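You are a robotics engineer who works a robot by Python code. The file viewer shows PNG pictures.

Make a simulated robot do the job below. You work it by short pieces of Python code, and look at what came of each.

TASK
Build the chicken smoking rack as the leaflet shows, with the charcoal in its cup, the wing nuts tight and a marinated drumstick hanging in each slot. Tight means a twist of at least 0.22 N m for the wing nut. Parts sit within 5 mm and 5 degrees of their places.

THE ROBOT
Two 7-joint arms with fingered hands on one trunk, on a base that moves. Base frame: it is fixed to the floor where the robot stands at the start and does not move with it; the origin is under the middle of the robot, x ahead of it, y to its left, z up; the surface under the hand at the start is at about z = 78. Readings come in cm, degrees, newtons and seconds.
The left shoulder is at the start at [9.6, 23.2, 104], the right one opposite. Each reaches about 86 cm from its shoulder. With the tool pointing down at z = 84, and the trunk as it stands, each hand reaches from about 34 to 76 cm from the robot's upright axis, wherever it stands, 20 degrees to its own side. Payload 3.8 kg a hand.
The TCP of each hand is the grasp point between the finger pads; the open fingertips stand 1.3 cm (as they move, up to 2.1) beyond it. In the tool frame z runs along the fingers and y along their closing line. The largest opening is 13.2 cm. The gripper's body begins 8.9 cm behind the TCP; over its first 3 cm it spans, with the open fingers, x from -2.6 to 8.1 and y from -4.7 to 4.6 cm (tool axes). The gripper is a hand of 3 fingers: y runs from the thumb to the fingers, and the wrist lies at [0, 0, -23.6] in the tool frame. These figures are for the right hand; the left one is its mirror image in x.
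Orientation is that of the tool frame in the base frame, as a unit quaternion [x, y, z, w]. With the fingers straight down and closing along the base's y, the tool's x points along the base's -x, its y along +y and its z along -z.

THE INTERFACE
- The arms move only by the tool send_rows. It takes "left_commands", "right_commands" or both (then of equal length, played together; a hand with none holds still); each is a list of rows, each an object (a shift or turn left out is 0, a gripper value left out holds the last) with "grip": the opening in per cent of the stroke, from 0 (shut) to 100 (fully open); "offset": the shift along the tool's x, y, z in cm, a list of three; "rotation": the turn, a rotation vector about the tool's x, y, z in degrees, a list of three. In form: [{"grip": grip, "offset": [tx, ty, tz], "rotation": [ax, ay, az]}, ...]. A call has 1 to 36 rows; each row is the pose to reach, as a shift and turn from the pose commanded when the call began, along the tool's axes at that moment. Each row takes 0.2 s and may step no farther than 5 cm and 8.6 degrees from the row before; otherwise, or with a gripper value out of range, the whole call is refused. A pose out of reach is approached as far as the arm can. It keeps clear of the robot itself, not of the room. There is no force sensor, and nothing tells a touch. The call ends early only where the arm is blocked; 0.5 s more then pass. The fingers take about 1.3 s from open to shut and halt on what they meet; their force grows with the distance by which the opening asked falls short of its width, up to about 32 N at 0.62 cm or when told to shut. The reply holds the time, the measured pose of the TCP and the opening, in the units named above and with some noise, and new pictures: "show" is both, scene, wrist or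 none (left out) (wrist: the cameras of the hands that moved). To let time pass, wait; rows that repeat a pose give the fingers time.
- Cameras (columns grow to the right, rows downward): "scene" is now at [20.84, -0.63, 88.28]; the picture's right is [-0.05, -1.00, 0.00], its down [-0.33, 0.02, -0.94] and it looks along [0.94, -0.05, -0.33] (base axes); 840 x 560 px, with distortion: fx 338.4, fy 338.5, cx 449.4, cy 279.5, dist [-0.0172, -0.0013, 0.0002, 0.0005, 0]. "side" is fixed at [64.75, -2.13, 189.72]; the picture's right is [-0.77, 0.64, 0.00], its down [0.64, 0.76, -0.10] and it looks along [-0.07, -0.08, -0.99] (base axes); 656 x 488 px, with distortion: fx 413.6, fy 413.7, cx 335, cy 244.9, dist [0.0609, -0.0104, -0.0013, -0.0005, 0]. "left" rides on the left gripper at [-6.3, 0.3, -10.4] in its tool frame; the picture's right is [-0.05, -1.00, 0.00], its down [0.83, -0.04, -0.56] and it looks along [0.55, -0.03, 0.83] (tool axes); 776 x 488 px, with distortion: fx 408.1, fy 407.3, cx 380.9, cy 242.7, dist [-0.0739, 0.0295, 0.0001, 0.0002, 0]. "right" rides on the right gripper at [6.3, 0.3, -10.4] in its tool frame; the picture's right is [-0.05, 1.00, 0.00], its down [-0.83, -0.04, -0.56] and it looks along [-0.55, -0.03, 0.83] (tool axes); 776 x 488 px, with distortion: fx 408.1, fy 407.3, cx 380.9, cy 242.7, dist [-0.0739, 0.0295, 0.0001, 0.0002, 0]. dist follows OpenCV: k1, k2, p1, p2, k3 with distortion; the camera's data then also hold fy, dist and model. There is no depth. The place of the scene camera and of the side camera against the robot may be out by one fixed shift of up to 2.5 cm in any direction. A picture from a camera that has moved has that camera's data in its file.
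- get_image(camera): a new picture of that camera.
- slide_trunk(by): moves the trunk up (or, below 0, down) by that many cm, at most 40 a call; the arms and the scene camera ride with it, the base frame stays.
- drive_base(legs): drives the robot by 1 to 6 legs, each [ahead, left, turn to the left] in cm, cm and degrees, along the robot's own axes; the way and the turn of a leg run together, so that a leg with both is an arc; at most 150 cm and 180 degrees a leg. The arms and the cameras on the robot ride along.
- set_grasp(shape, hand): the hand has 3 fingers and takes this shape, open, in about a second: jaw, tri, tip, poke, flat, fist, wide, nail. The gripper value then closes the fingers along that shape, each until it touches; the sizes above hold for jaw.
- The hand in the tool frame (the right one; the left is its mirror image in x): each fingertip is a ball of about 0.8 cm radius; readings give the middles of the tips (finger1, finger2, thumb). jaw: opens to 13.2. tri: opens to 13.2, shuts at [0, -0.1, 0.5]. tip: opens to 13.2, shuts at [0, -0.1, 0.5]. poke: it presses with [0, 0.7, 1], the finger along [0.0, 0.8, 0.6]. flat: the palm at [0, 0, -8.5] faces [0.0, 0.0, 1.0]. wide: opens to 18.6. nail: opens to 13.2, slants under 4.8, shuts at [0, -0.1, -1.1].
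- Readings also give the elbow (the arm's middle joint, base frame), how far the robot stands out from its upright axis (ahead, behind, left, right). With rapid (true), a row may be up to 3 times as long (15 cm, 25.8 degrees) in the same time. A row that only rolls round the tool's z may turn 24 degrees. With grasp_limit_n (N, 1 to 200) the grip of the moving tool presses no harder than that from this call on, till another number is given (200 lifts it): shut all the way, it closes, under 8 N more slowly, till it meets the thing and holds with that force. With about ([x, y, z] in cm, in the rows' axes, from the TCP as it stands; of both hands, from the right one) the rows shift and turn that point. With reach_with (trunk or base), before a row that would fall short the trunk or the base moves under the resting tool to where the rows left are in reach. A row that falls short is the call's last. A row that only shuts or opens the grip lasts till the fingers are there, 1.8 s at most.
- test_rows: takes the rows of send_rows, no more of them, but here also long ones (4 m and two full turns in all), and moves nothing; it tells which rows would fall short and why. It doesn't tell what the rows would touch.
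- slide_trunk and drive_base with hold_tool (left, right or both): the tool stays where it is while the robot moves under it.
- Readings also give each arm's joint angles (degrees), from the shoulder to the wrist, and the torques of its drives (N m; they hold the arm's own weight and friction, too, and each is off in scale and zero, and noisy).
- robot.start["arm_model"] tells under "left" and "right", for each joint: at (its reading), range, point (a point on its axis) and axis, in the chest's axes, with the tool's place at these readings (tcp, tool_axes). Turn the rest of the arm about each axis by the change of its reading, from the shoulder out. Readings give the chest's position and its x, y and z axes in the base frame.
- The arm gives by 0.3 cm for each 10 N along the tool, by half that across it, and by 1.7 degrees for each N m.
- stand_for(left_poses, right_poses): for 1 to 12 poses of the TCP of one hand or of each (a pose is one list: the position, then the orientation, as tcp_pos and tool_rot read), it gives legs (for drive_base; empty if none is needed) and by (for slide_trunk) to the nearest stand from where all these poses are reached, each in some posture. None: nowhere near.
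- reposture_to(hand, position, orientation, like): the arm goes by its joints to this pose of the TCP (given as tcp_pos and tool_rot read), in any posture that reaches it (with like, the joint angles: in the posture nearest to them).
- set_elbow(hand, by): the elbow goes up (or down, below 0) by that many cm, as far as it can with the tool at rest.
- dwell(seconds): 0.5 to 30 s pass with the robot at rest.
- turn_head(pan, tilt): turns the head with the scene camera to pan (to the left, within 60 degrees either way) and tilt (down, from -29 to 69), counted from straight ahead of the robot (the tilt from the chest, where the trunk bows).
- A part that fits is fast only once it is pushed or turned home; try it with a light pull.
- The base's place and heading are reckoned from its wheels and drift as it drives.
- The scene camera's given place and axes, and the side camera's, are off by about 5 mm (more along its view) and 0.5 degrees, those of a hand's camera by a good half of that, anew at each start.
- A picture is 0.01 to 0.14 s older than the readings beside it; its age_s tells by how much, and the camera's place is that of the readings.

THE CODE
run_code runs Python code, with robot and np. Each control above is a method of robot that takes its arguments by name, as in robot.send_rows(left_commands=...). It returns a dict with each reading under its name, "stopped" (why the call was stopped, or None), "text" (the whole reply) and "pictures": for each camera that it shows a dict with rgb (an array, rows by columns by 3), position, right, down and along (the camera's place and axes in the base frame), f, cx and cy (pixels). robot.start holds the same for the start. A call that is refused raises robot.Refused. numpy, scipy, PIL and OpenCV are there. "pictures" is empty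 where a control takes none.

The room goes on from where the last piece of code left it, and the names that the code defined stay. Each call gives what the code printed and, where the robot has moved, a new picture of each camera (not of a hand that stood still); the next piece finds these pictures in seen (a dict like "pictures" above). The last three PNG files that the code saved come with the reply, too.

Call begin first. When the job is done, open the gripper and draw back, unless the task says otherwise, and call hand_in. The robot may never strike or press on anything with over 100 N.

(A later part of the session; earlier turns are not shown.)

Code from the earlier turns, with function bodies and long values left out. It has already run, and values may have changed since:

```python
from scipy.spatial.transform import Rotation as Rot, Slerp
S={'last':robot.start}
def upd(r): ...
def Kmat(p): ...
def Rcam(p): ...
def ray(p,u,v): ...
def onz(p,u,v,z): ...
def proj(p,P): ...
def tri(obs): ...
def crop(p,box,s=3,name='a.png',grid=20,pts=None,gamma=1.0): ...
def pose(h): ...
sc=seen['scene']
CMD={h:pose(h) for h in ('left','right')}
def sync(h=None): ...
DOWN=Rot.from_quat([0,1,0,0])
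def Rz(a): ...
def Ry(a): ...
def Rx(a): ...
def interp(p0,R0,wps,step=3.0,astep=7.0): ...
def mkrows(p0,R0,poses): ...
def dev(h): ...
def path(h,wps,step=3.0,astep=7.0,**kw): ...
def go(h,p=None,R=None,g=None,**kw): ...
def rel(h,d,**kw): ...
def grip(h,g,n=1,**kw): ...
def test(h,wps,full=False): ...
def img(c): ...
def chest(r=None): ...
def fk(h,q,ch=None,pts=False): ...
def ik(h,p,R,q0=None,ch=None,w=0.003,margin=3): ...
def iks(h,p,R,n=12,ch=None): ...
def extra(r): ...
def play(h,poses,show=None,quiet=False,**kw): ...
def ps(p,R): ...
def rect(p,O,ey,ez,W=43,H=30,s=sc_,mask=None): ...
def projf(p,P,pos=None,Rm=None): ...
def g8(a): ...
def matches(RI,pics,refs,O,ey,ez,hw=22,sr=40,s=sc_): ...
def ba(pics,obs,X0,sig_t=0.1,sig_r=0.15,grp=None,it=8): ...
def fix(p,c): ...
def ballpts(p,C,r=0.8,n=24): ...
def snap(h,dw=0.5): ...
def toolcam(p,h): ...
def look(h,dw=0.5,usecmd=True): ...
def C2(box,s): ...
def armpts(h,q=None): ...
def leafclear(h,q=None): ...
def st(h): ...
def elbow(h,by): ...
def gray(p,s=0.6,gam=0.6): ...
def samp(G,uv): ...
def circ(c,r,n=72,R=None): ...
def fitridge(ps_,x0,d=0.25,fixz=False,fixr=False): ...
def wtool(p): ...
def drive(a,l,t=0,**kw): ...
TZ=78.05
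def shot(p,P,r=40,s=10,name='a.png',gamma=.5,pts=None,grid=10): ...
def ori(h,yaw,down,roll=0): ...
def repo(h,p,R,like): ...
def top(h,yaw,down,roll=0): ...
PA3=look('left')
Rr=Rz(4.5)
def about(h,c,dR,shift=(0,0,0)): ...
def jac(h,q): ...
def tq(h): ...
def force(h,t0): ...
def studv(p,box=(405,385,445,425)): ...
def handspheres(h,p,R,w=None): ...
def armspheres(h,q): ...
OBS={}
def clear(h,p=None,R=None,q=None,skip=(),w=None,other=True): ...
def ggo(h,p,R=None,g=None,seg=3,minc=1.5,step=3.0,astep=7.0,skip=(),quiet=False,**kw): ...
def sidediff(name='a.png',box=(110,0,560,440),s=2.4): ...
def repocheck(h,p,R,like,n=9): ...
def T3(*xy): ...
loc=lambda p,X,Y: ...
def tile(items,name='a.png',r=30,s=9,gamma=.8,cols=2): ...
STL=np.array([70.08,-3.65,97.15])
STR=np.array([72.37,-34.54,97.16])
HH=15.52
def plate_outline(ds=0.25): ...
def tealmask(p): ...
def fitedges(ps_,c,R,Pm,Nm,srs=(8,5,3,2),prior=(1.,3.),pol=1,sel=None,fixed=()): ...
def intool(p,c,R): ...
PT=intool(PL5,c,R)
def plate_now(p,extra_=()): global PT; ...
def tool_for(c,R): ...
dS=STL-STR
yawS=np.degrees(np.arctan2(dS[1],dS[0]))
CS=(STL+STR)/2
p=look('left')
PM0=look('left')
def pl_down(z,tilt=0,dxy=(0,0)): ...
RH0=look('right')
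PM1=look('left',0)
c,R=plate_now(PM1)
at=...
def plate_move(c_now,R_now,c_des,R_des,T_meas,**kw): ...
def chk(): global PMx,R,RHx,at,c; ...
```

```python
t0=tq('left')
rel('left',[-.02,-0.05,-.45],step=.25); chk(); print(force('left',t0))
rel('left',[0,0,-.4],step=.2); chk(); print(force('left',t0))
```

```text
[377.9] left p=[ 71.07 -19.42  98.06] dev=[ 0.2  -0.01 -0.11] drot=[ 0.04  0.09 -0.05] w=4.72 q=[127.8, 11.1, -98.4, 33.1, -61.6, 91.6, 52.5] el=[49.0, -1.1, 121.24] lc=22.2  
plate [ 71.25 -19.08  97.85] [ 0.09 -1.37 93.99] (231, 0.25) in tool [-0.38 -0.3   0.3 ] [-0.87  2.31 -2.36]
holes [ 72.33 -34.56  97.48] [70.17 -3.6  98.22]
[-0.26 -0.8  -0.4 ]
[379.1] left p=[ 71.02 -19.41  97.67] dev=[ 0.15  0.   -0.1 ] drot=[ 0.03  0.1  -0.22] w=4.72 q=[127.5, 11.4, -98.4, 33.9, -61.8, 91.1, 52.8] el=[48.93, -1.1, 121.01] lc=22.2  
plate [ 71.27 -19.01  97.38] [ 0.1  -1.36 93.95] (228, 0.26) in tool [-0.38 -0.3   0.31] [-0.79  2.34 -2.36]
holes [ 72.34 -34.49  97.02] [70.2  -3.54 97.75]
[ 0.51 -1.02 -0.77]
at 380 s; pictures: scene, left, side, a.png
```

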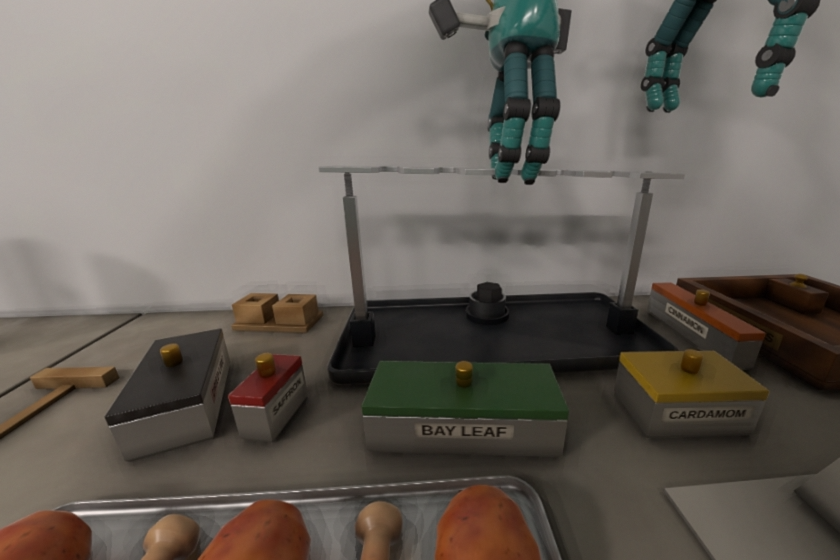

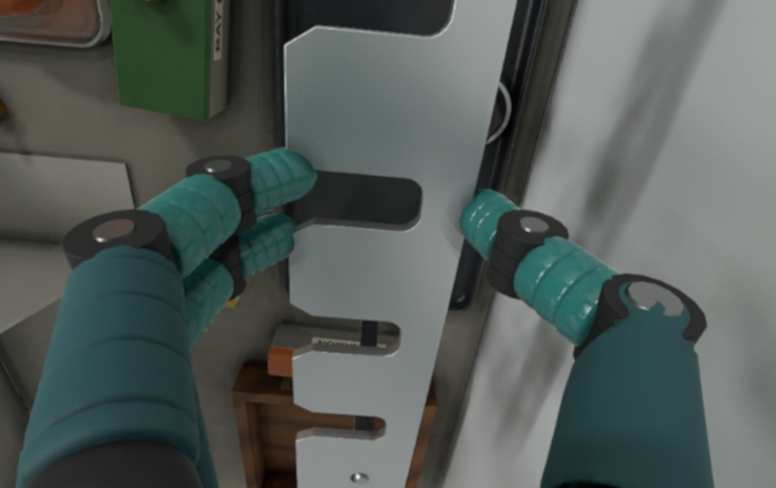

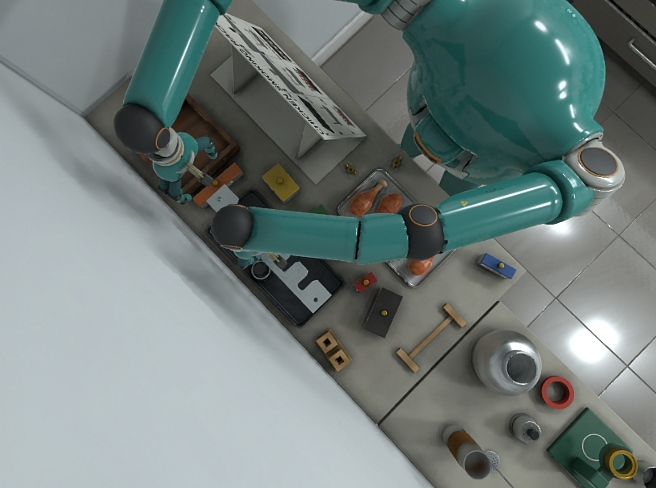

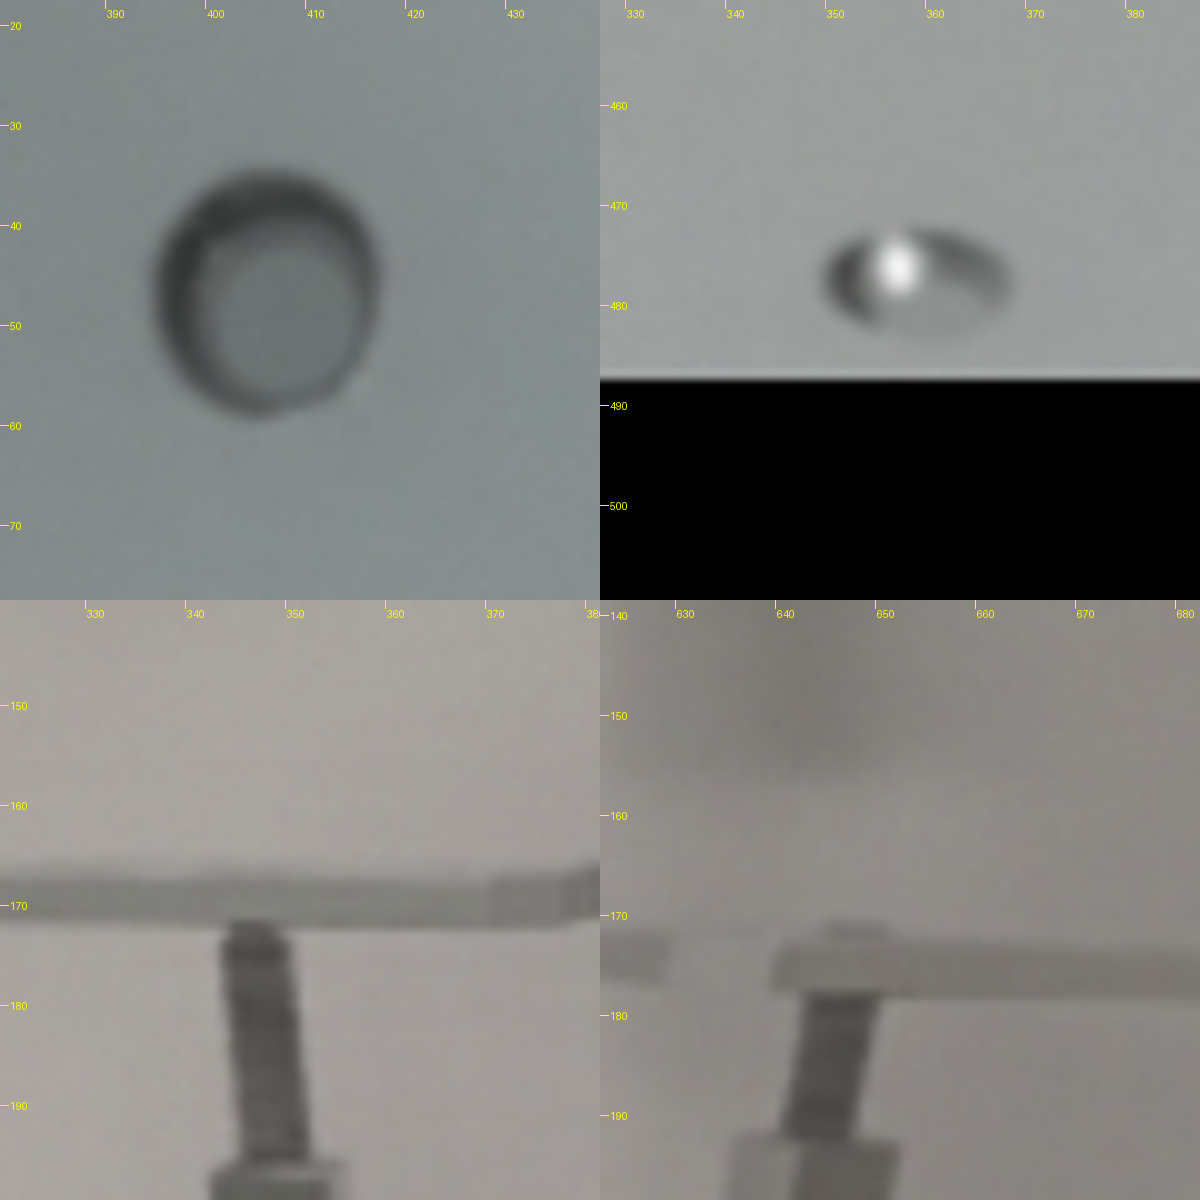

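```python
hR=c+R.apply([-HH,0,0])
p_,R_=about('left',hR,Rz(0.22),[0.03,-0.09,0]); go('left',p_,R_)
p_,R_=about('left',hR,Rot.from_rotvec(np.radians(-0.5)*Rr.apply([1,0,0])),[0,0,-.15]); go('left',p_,R_); chk(); print(force('left',t0))
p_,R_=about('left',hR,Rot.from_rotvec(np.radians(-0.5)*Rr.apply([1,0,0])),[0,0,-.15]); go('left',p_,R_); chk(); print(force('left',t0))
```

```text
[380.1] left p=[ 70.92 -19.47  97.83] dev=[0.08 0.04 0.06] drot=[-0.05  0.16  0.05] w=4.71 q=[127.6, 11.3, -98.4, 34.0, -61.7, 91.1, 53.4] el=[48.93, -1.1, 121.01] lc=22.1  
[380.5] left p=[ 70.89 -19.67  97.41] dev=[ 0.05 -0.17 -0.08] drot=[0.05 0.09 0.05] w=4.71 q=[127.4, 11.9, -98.3, 35.0, -61.7, 90.4, 53.8] el=[49.23, -0.63, 120.86] lc=22.3  
plate [ 71.11 -19.23  97.19] [ 0.08 -0.75 94.38] (224, 0.25) in tool [-0.38 -0.3   0.31] [-0.9   2.42 -2.39]
holes [ 72.29 -34.7   96.99] [69.92 -3.75 97.39]
[ 0.73 -0.44 -0.56]
[381.9] left p=[ 70.82 -19.5   97.17] dev=[-0.02 -0.   -0.04] drot=[-0.11  0.26  0.06] w=4.71 q=[127.1, 12.8, -98.2, 36.6, -61.6, 89.4, 54.4] el=[49.4, -0.25, 121.0] lc=22.5  
plate [ 71.1  -19.1   96.91] [ 0.35 -0.34 94.38] (230, 0.25) in tool [-0.39 -0.31  0.3 ] [-0.67  2.25 -2.42]
holes [ 72.28 -34.58  96.81] [69.91 -3.63 97.  ]
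[ 0.29 -1.08 -0.56]
at 382 s; pictures: scene, left, side, a.png
```

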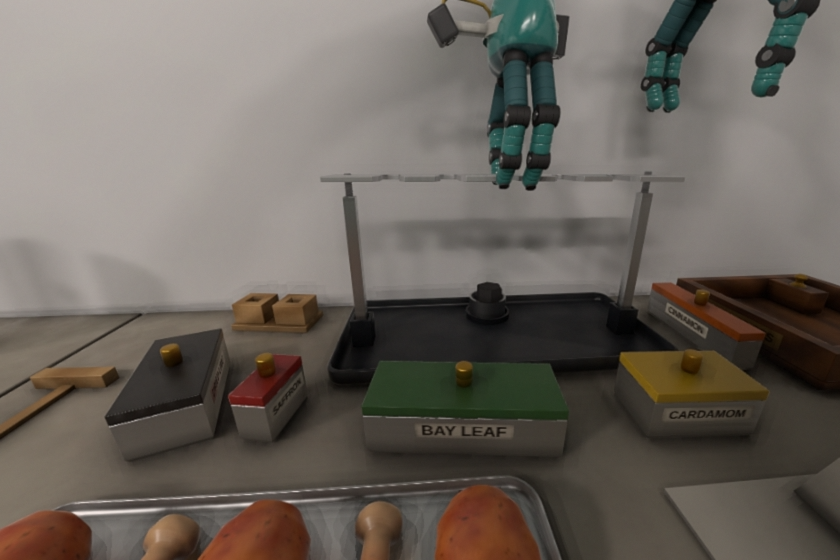

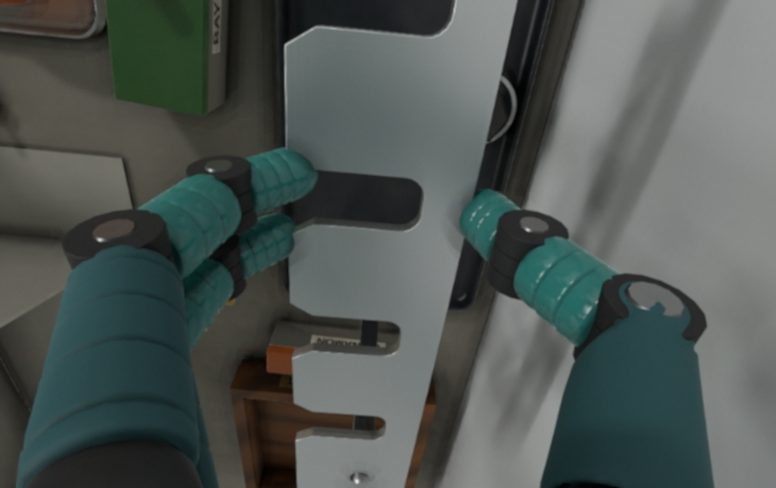

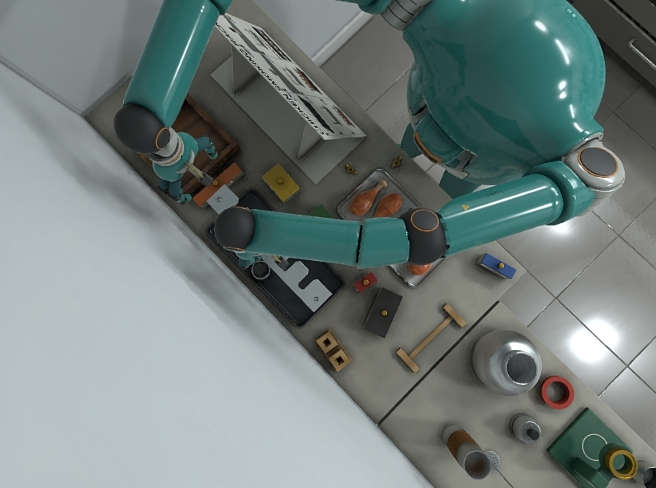

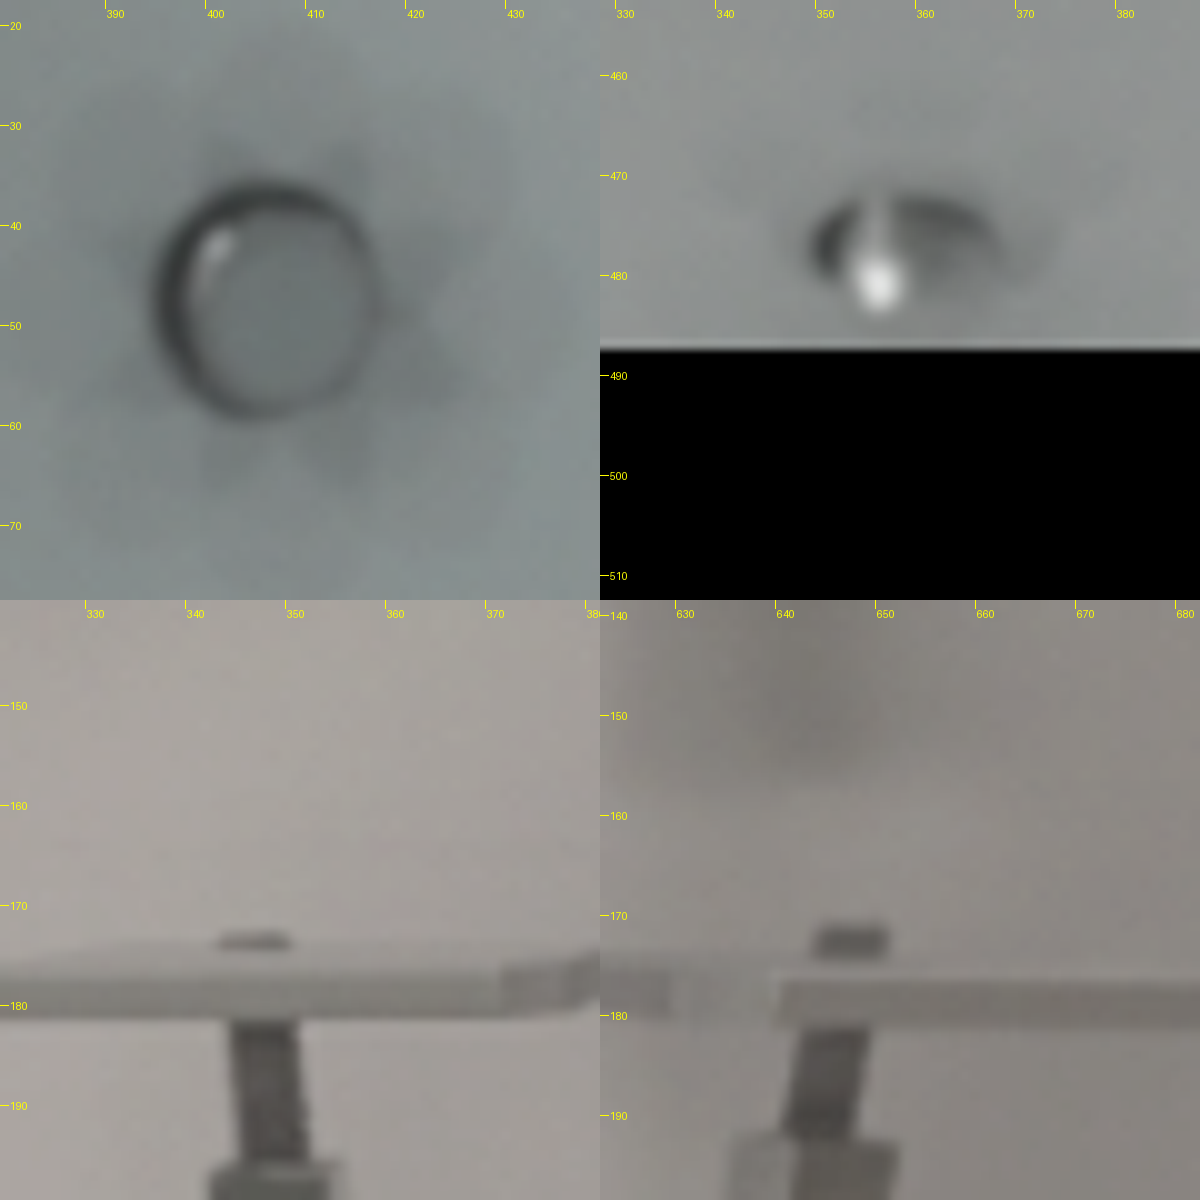

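```python
p_,R_=about('left',c,Rot.from_rotvec(np.radians(-0.3)*Rr.apply([1,0,0])),[0.08,0,-.4]); go('left',p_,R_,quiet=True)
for dz in (-.4,-.3,-.2,-.15,-.15,-.15):
    rel('left',[0,0,dz],quiet=True); PMx=look('left'); c,R=plate_now(PMx); F=force('left',t0); print(F)
    if F[2]<-3.2: break
chk()
at=tile([(look('scene',0),STL-[0,0,1.5]),(look('scene',0),STR-[0,0,1.5])],r=30,s=10)
```

```text
plate [ 71.25 -19.2   96.12] [ 0.33 -0.47 94.34] (231, 0.25) in tool [-0.39 -0.31  0.3 ] [-0.65  2.19 -2.37]
[ 0.15 -0.95 -0.73]
plate [ 71.2  -19.25  95.88] [ 0.32 -0.4  94.42] (229, 0.25) in tool [-0.39 -0.3   0.3 ] [-0.78  2.21 -2.37]
[-0.06 -0.71 -0.47]
plate [ 71.17 -19.2   95.64] [ 0.24 -0.47 94.45] (228, 0.24) in tool [-0.39 -0.31  0.3 ] [-0.81  2.25 -2.41]
[ 0.25 -1.33 -0.31]
plate [ 71.15 -19.25  95.49] [ 0.11  0.05 94.43] (225, 0.26) in tool [-0.39 -0.3   0.3 ] [-0.89  2.73 -2.4 ]
[-0.08 -0.55 -0.46]
plate [ 71.16 -19.22  95.35] [-0.01  0.04 94.41] (225, 0.25) in tool [-0.4  -0.31  0.26] [-0.98  2.68 -2.4 ]
[-0.67 -0.89 -3.17]
plate [ 71.16 -19.22  95.34] [ 0.02  0.08 94.4 ] (224, 0.26) in tool [-0.4  -0.31  0.24] [-0.89  2.69 -2.4 ]
[-0.5  -0.69 -4.75]
plate [ 71.17 -19.22  95.34] [ 0.06  0.06 94.4 ] (224, 0.25) in tool [-0.4  -0.31  0.24] [-0.86  2.69 -2.4 ]
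holes [ 72.36 -34.7   95.36] [69.98 -3.75 95.32]
at 390 s; pictures: scene, left, side, a.png
```

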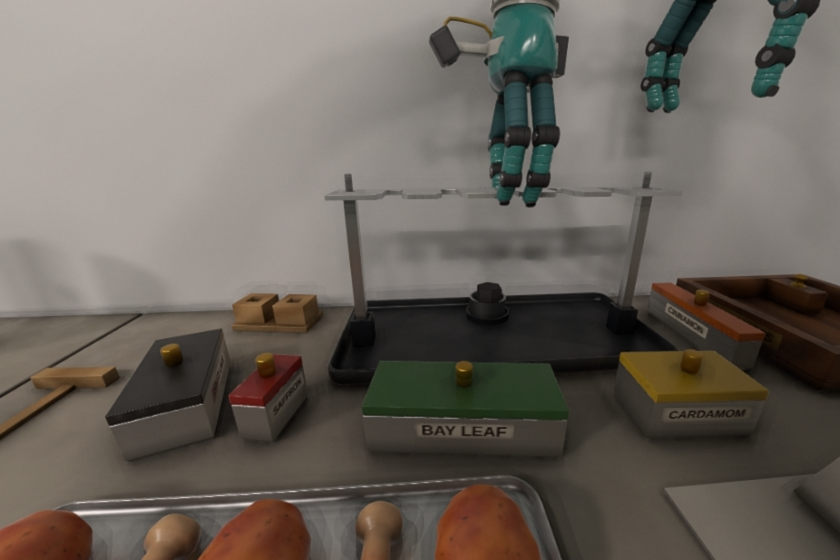

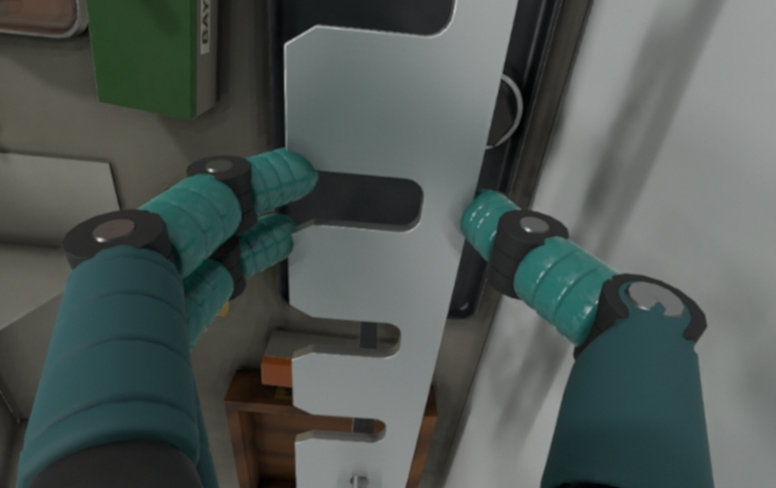

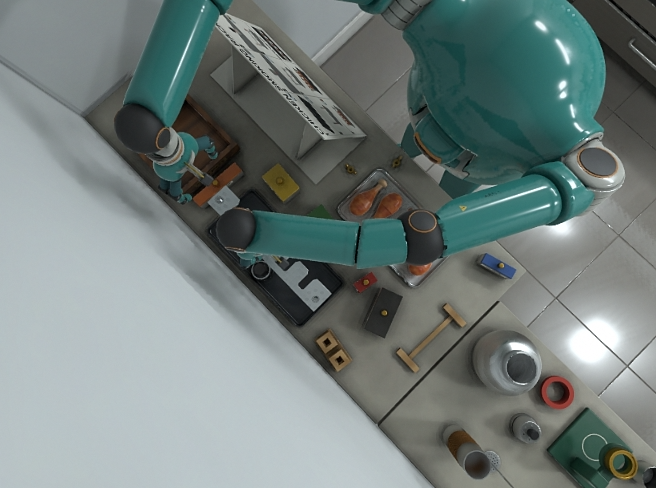

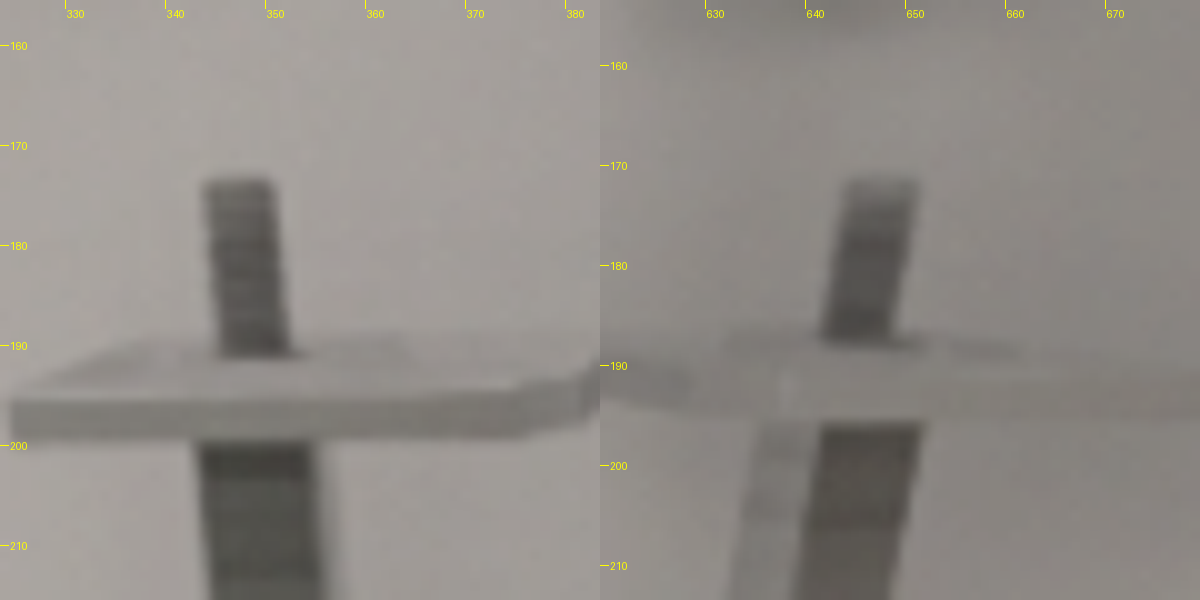

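```python
rel('left',[0,0,.12],quiet=True)
grip('left',44,quiet=True); grip('left',56)
OBS['plate'][:,2]=95.35
rel('left',[0,0,4],step=1)
ggo('left',[66,-8,104],step=2.5); W1=look('left')
ggo('left',[55,12,106],Rz(90)*DOWN)
print('wall',[onz(RH0,*a,TZ) for a in ((543,5),(419,387))],[onz(PM0,*a,TZ) for a in ((567,3),(425,470))])
print([onz(PA3,*a,TZ) for a in ((10,228),(440,204),(770,186))])
```

```text
[391.7] left p=[ 71.03 -19.63  95.49] dev=[ 0.11 -0.13 -0.09] drot=[0.28 0.2  0.06] w=7.26 q=[125.8, 12.2, -98.5, 36.6, -62.2, 88.1, 54.5] el=[49.35, -0.11, 120.24] lc=21.8  
[392.9] left p=[ 70.9  -19.7   99.48] dev=[-0.02 -0.2  -0.1 ] drot=[0.28 0.2  0.06] w=7.28 q=[128.9, 11.9, -97.2, 33.2, -61.2, 92.5, 52.9] el=[49.16, -0.73, 121.54] lc=23.0  
[394.9] left p=[ 66.05  -8.1  104.08] dev=[ 0.05 -0.1   0.08] drot=[-0.28 -0.07  0.13] w=7.28 q=[132.9, 41.9, -97.1, 76.1, -61.0, 86.9, 64.3] el=[48.01, 14.78, 128.98] lc=31.6  
     min clearance (3.7, 'plate')
[398.5] left p=[ 54.99  11.88 105.86] dev=[-0.01 -0.12 -0.14] drot=[ 0.08 -0.08  0.  ] w=7.28 q=[136.9, 84.7, -97.5, 114.7, -63.3, 88.8, 55.2] el=[35.48, 34.86, 128.79] lc=41.4  
     min clearance (6.1, 'postL')
wall [array([ 84.  , -31.12,  78.05]), array([ 87.25, -81.04,  78.05])] [array([ 82.82, -11.57,  78.05]), array([ 86.24, -71.17,  78.05])]
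[array([79.61, 30.21, 78.05]), array([81.39,  0.98, 78.05]), array([ 83.35, -27.09,  78.05])]
at 399 s; pictures: scene, left, side
```

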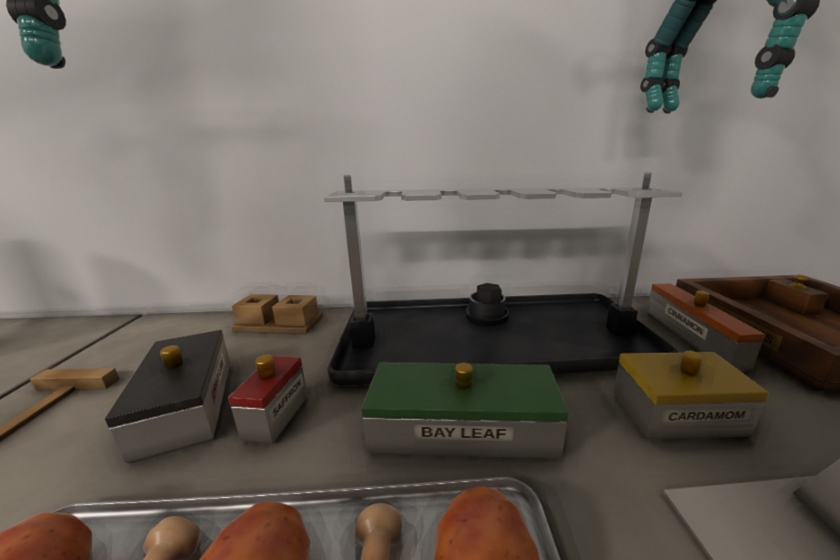

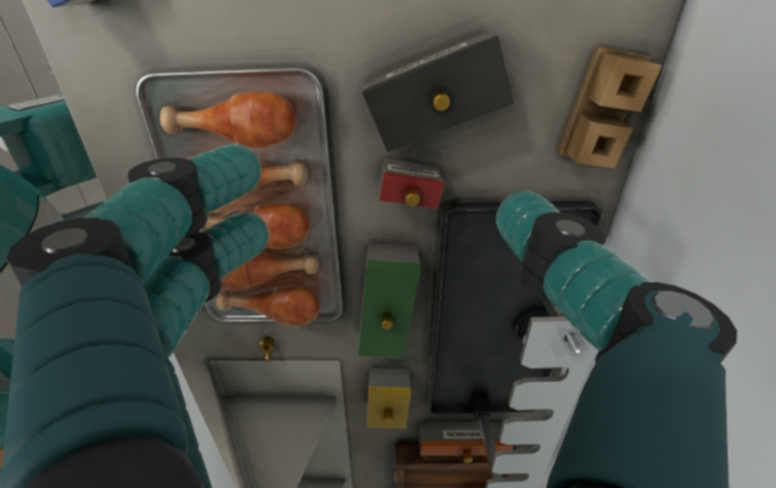

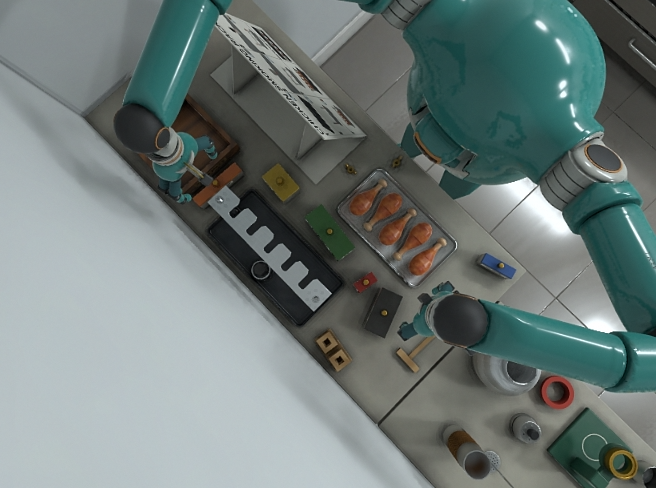

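```python
OBS['wall'][:,0]=81.2-0.066*OBS['wall'][:,1]
ggo('right',[66,-32,108],Rz(-40)*Ry(-5)*DOWN)
ggo('right',[56,-16,108],Rz(-10)*Ry(-5)*DOWN)
drive(-18,2)
ggo('right',[33,-15,95],Rz(-20)*DOWN); N0=look('right')
ggo('right',[30,-17,87],Rz(5)*DOWN); N1=look('right')
ggo('right',[31,-17,85],Rz(-70)*DOWN,skip=('clutter',)); N2=look('right')
NP=np.array([30.5,-17.6,79.3])
at=tile([(N0,NP),(N1,NP),(N2,NP),(look('scene',0),NP)],r=60,s=5)
```

```text
[400.6] right p=[ 65.94 -32.3  107.95] dev=[-0.06 -0.3  -0.05] drot=[0.13 0.08 0.34] w=8.55 q=[147.0, 61.6, -116.2, 88.8, 122.8, -80.8, -5.8] el=[41.52, -49.99, 134.15] lc=20.1  
     min clearance (5.5, 'wall')
[403.3] right p=[ 55.91 -15.93 108.06] dev=[-0.09  0.07  0.06] drot=[-0.02 -0.06 -0.11] w=8.55 q=[152.4, 49.2, -106.2, 102.3, 126.8, -75.1, -8.1] el=[41.96, -42.57, 136.81] lc=20.6  
     min clearance (9.3, 'leaflet')
base [-5.56, -11.09, 0.1] None {}
[407.2] right p=[ 33.11 -15.12  95.07] dev=[ 0.11 -0.12  0.07] drot=[0.13 0.09 0.08] w=8.55 q=[145.7, 47.2, -113.8, 117.5, 118.9, -57.3, 11.7] el=[26.9, -40.03, 133.78] lc=18.8  
     min clearance (10.2, 'clutter')
[409.4] right p=[ 29.91 -16.94  87.09] dev=[-0.09  0.06  0.09] drot=[-0.    0.11 -0.07] w=8.55 q=[138.9, 44.9, -118.5, 126.0, 102.6, -48.5, 0.4] el=[29.2, -40.13, 130.21] lc=15.9  
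     min clearance (2.2, 'clutter')
[413.5] right p=[ 30.91 -16.96  85.04] dev=[-0.09  0.04  0.04] drot=[-0.   -0.    0.11] w=8.55 q=[142.0, 39.0, -127.1, 123.5, 104.5, -39.3, 73.2] el=[28.94, -36.82, 131.21] lc=14.9  
     min clearance (8.0, 'leaflet')
at 414 s; pictures: scene, right, left, side, a.png
```

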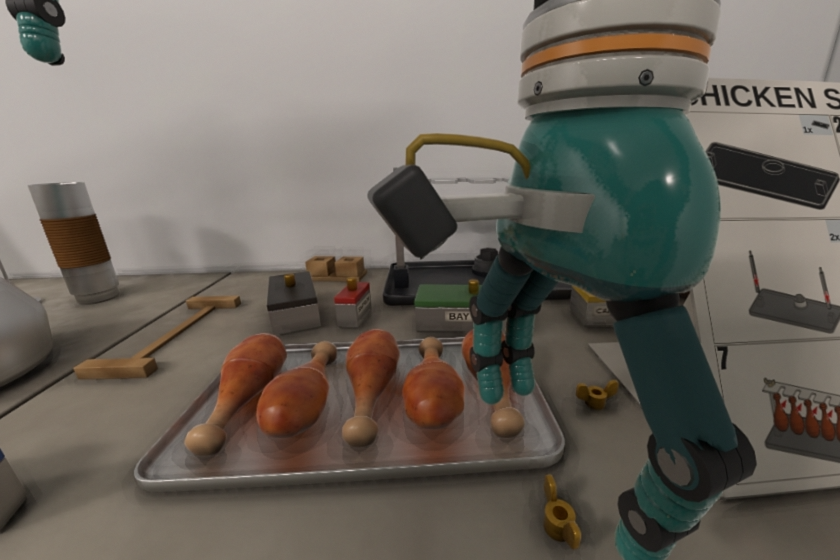

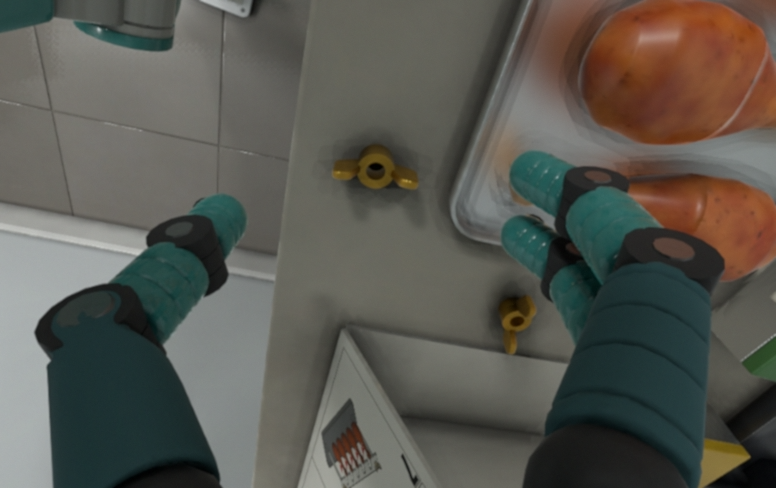

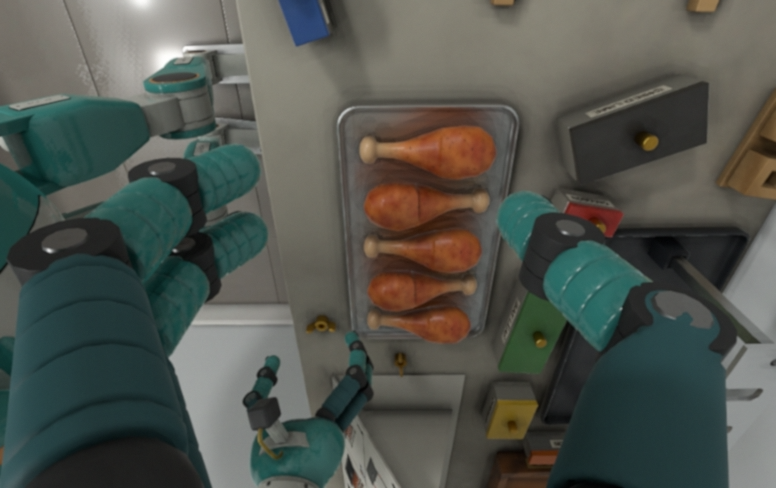

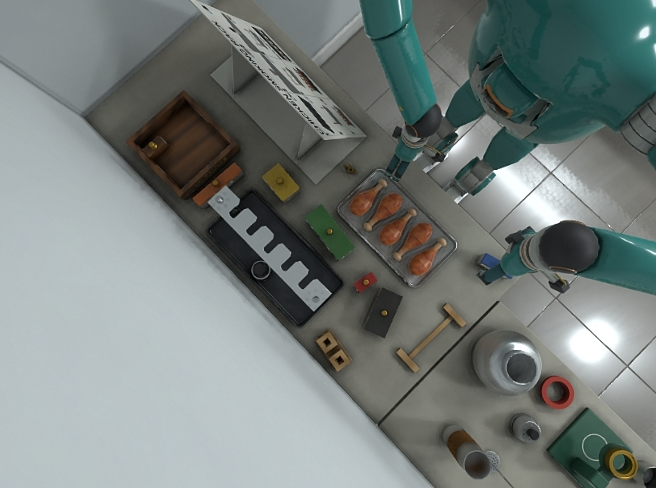

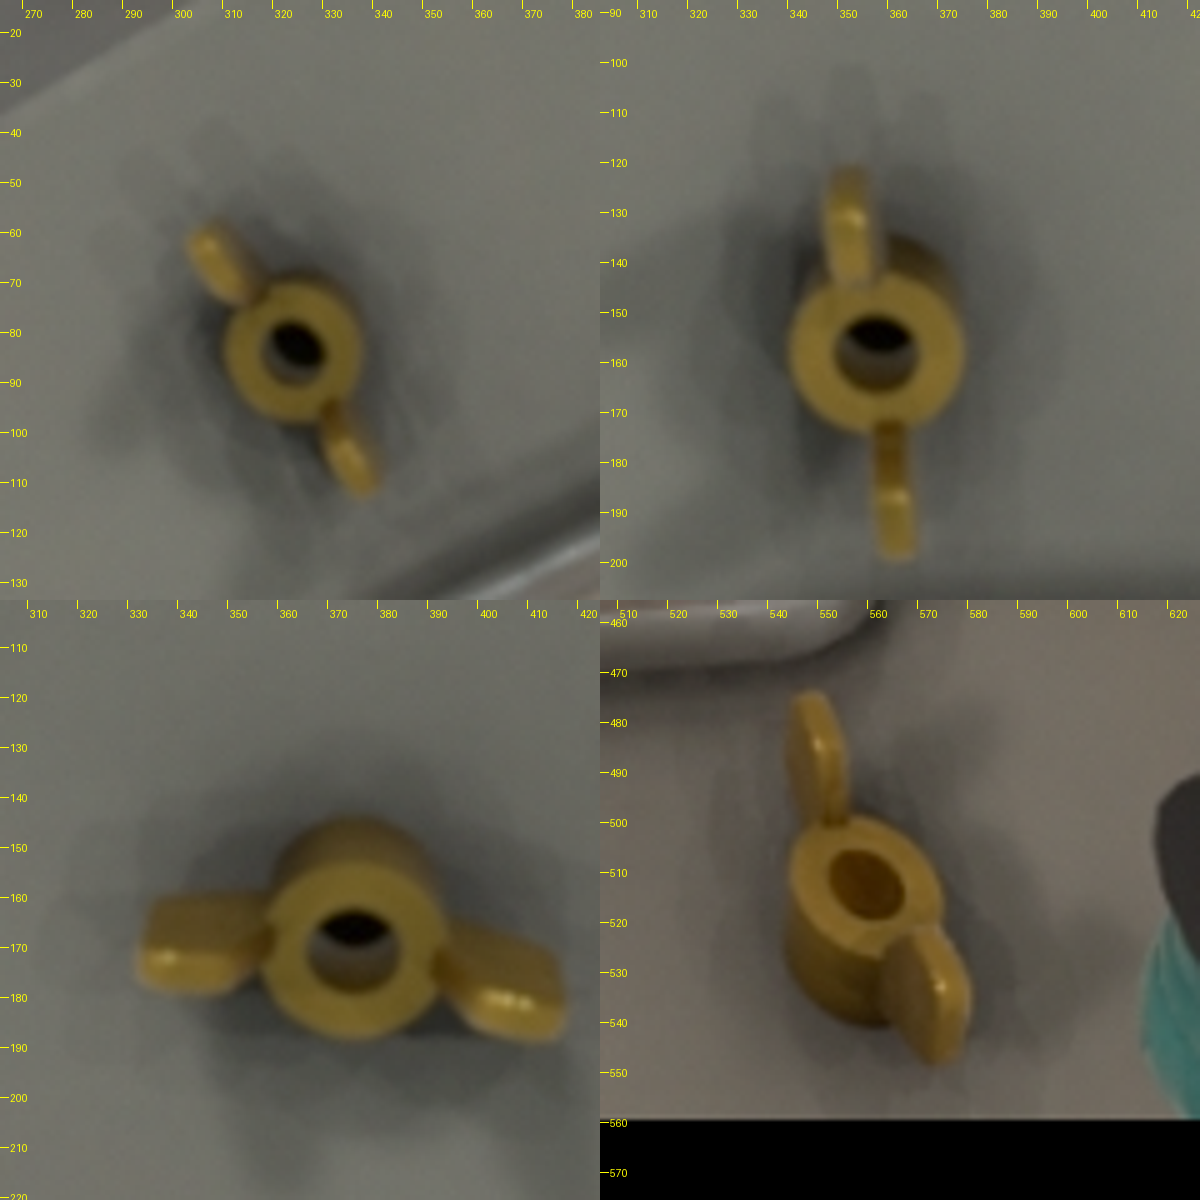

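```python
NC,e=tri([at(294,353),at(877,354),at(353,951)]); print(NC,e)
z=NC[2]
print('body',np.linalg.norm(onz(*at(790,352),z)-onz(*at(965,352),z)),'bore',np.linalg.norm(onz(*at(835,354),z)-onz(*at(920,354),z)))
w1,e=tri([at(203,245),at(850,220),at(165,972)]); w2,e2=tri([at(355,475),at(897,520),at(528,1015)]); print(w1,e,w2,e2, np.degrees(np.arctan2(*(w2-w1)[[1,0]])))
print('tips',onz(*at(135,960),z+.7),onz(*at(567,1015),z+.7),'thick',np.linalg.norm(onz(*at(876,500),z+1)-onz(*at(915,500),z+1)))
print('bottom',onz(*at(355,816),TZ), NC[:2]-onz(*at(355,816),TZ)[:2])
print('nut1',onz(N2,516,320,z),onz(N2,511,350,z+.9),onz(N2,528,304,z+.9))
crop(robot.start['pictures']['scene'],(730,260,800,320),10,'a.png')
crop(sc,(440,430,550,520),9,'b.png')
```

```text
[ 31.01 -17.92  79.26] [0.07, 0.04, 0.03]
body 1.7284106837883932 bore 0.8399060399245031
[ 29.36 -18.16  80.21] [0.09, 0.07, 0.07] [ 32.55 -17.72  79.94] [0.09, 0.1, 0.03] 7.887713082598294
tips [ 29.16 -18.24  79.96] [ 32.91 -17.6   79.96] thick 0.38056537895572556
bottom [ 30.78 -17.11  78.05] [ 0.23 -0.82]
nut1 [ 41.63 -24.36  79.26] [ 41.88 -25.92  80.16] [ 41.   -22.37  80.16]
at 414 s; pictures: a.png, b.png
```

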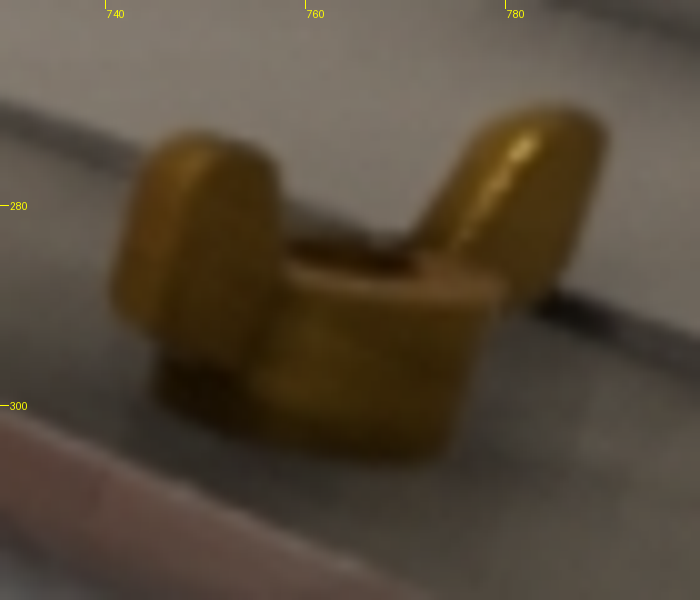

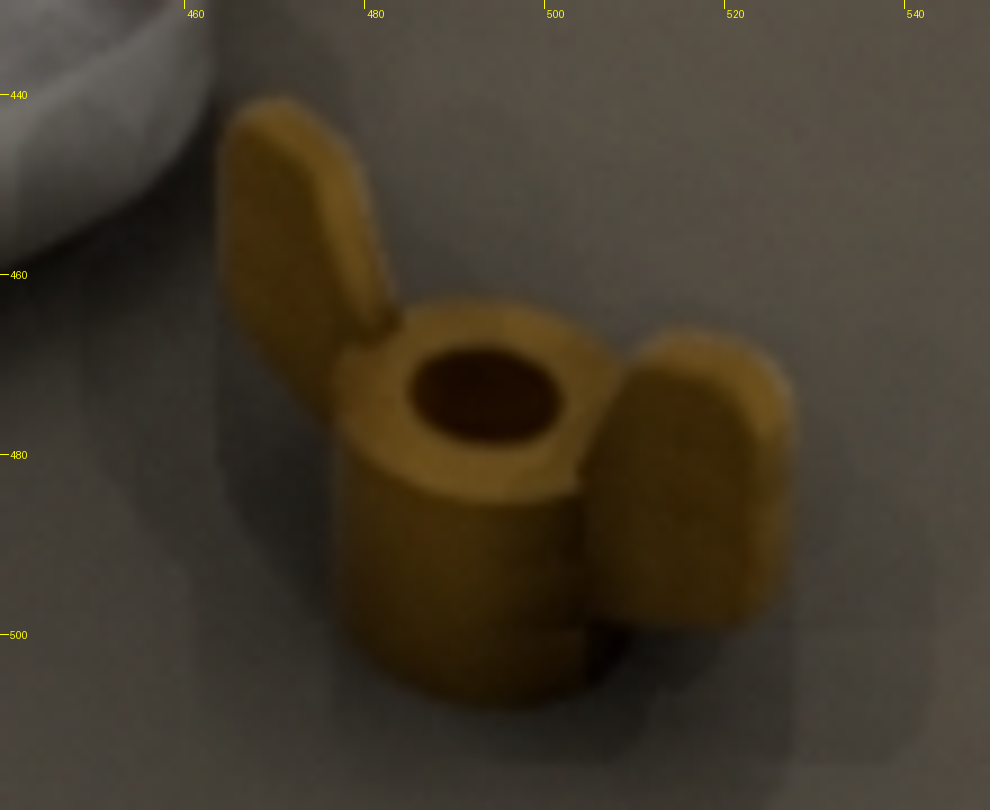

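```python
OBS['clutter']=OBS['clutter'][(OBS['clutter'][:,0]>36)&((OBS['clutter'][:,1]>-18)|(OBS['clutter'][:,0]>52))]
Rn_=Rz(8.5)*DOWN; gp=NC-Rn_.apply([0,0.24,0])
ggo('right',[gp[0],gp[1],83],Rn_,27,step=2)
N3=look('right'); print(N3['tool'][0],gp); 
go('right',[gp[0],gp[1],80.3],step=1); N4=look('right'); t0=tq('right'); T,R=N4['tool']
print(T, 'nut in tool',R.inv().apply(NC-T), S['last']['right_fingertips'])
at=tile([(N3,NC,circ(NC,.86,16)),(N4,NC,circ(NC,.86,16))],r=80,s=4)
```

```text
[417.9] right p=[ 31.04 -18.17  83.13] dev=[-0.01 -0.01  0.13] drot=[-0.02  0.23  0.45] w=3.58 q=[132.8, 42.2, -122.7, 123.0, 96.1, -44.2, -2.6] el=[30.46, -39.33, 128.16] lc=13.3  
     min clearance (0.4, 'clutter')
[ 30.98 -18.19  83.15] [ 31.05 -18.16  79.26]
[419.5] right p=[ 30.81 -18.18  80.48] dev=[-0.24 -0.02  0.18] drot=[0.09 0.35 0.1 ] w=3.58 q=[129.7, 40.0, -124.0, 121.7, 91.7, -42.5, 0.5] el=[31.39, -38.61, 126.03] lc=12.5  
[ 30.83 -18.12  80.49] nut in tool [-0.22  0.16  1.23] [[1.19, 2.57, 0.46], [-1.17, 2.63, 0.4], [-0.02, -2.74, 0.38]]
at 420 s; pictures: scene, right, side, a.png
```

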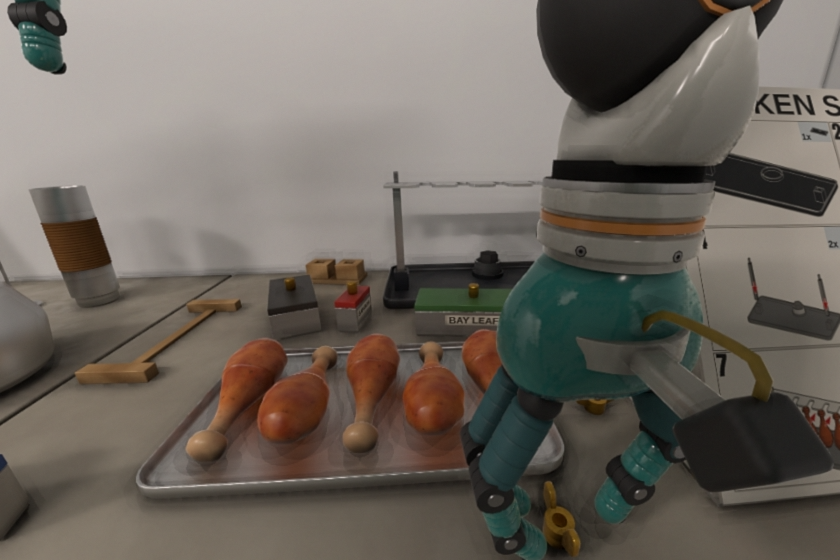

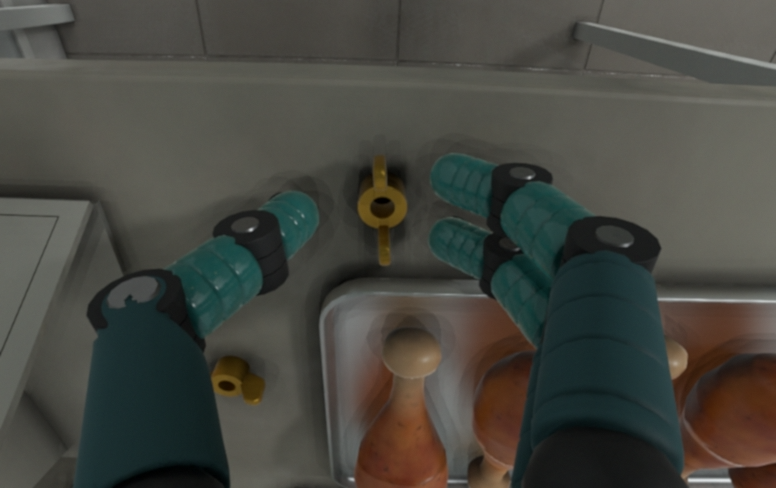

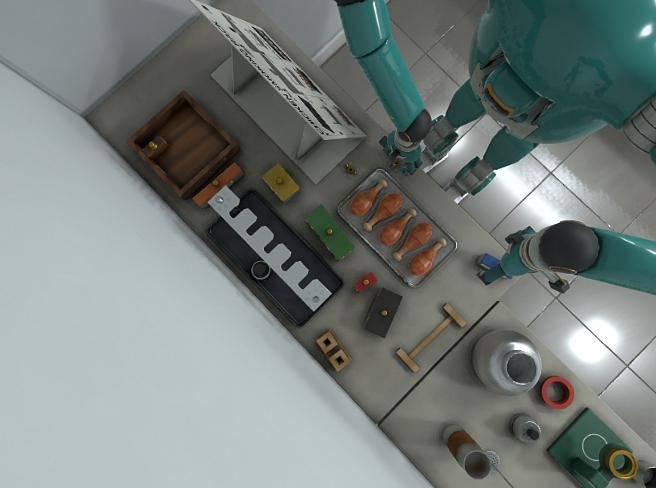

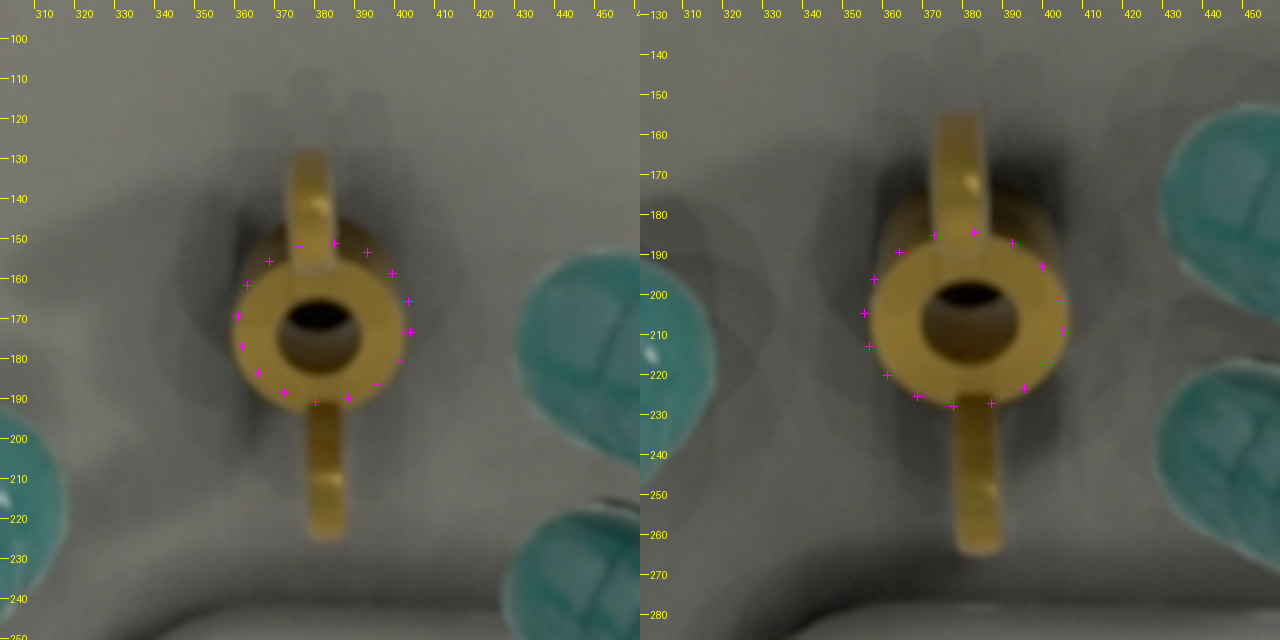

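```python
a=onz(*at(957,150),80.0); b=onz(*at(978,530),80.0); wa=np.degrees(np.arctan2(*(b-a)[[1,0]])); print('wing angle',wa)
cN=onz(*at(970,322),NC[2]); print(cN,R.inv().apply(cN-T))
e=R.inv().apply(cN-T)-[0,0.24,0]; e[2]=0
go('right',CMD['right'][0]+R.apply(e)-[0,0,.5],Rz(wa)*DOWN)
upd(robot.dwell(seconds=.5)); t0=tq('right')
for i in range(6):
    rel('right',[0,0,-.12],quiet=True); upd(robot.dwell(seconds=.5)); F=force('right',t0); print(CMD['right'][0][2].round(2),pose('right')[0],F)
    if F[2]<-2: break
```

```text
wing angle 8.842474703572583
[ 31.01 -17.87  79.26] [-0.22  0.21  1.23]
[420.5] right p=[ 31.3  -18.23  79.89] dev=[ 0.03 -0.08  0.09] drot=[ 0.09  0.35 -0.24] w=3.58 q=[128.8, 39.6, -124.2, 120.8, 91.3, -42.4, 0.2] el=[31.52, -38.42, 125.38] lc=12.0  
79.68 [ 31.17 -18.11  79.92] [ 0.19  0.44 -1.71]
79.56 [ 30.97 -18.1   79.78] [ 0.34  0.05 -0.85]
79.44 [ 31.17 -18.21  79.64] [ 0.16  0.12 -1.15]
79.32 [ 31.12 -18.18  79.41] [ 0.06  0.27 -1.22]
79.2 [ 31.18 -18.21  79.4 ] [ 0.11  0.67 -3.57]
at 426 s; pictures: scene, right, side
```

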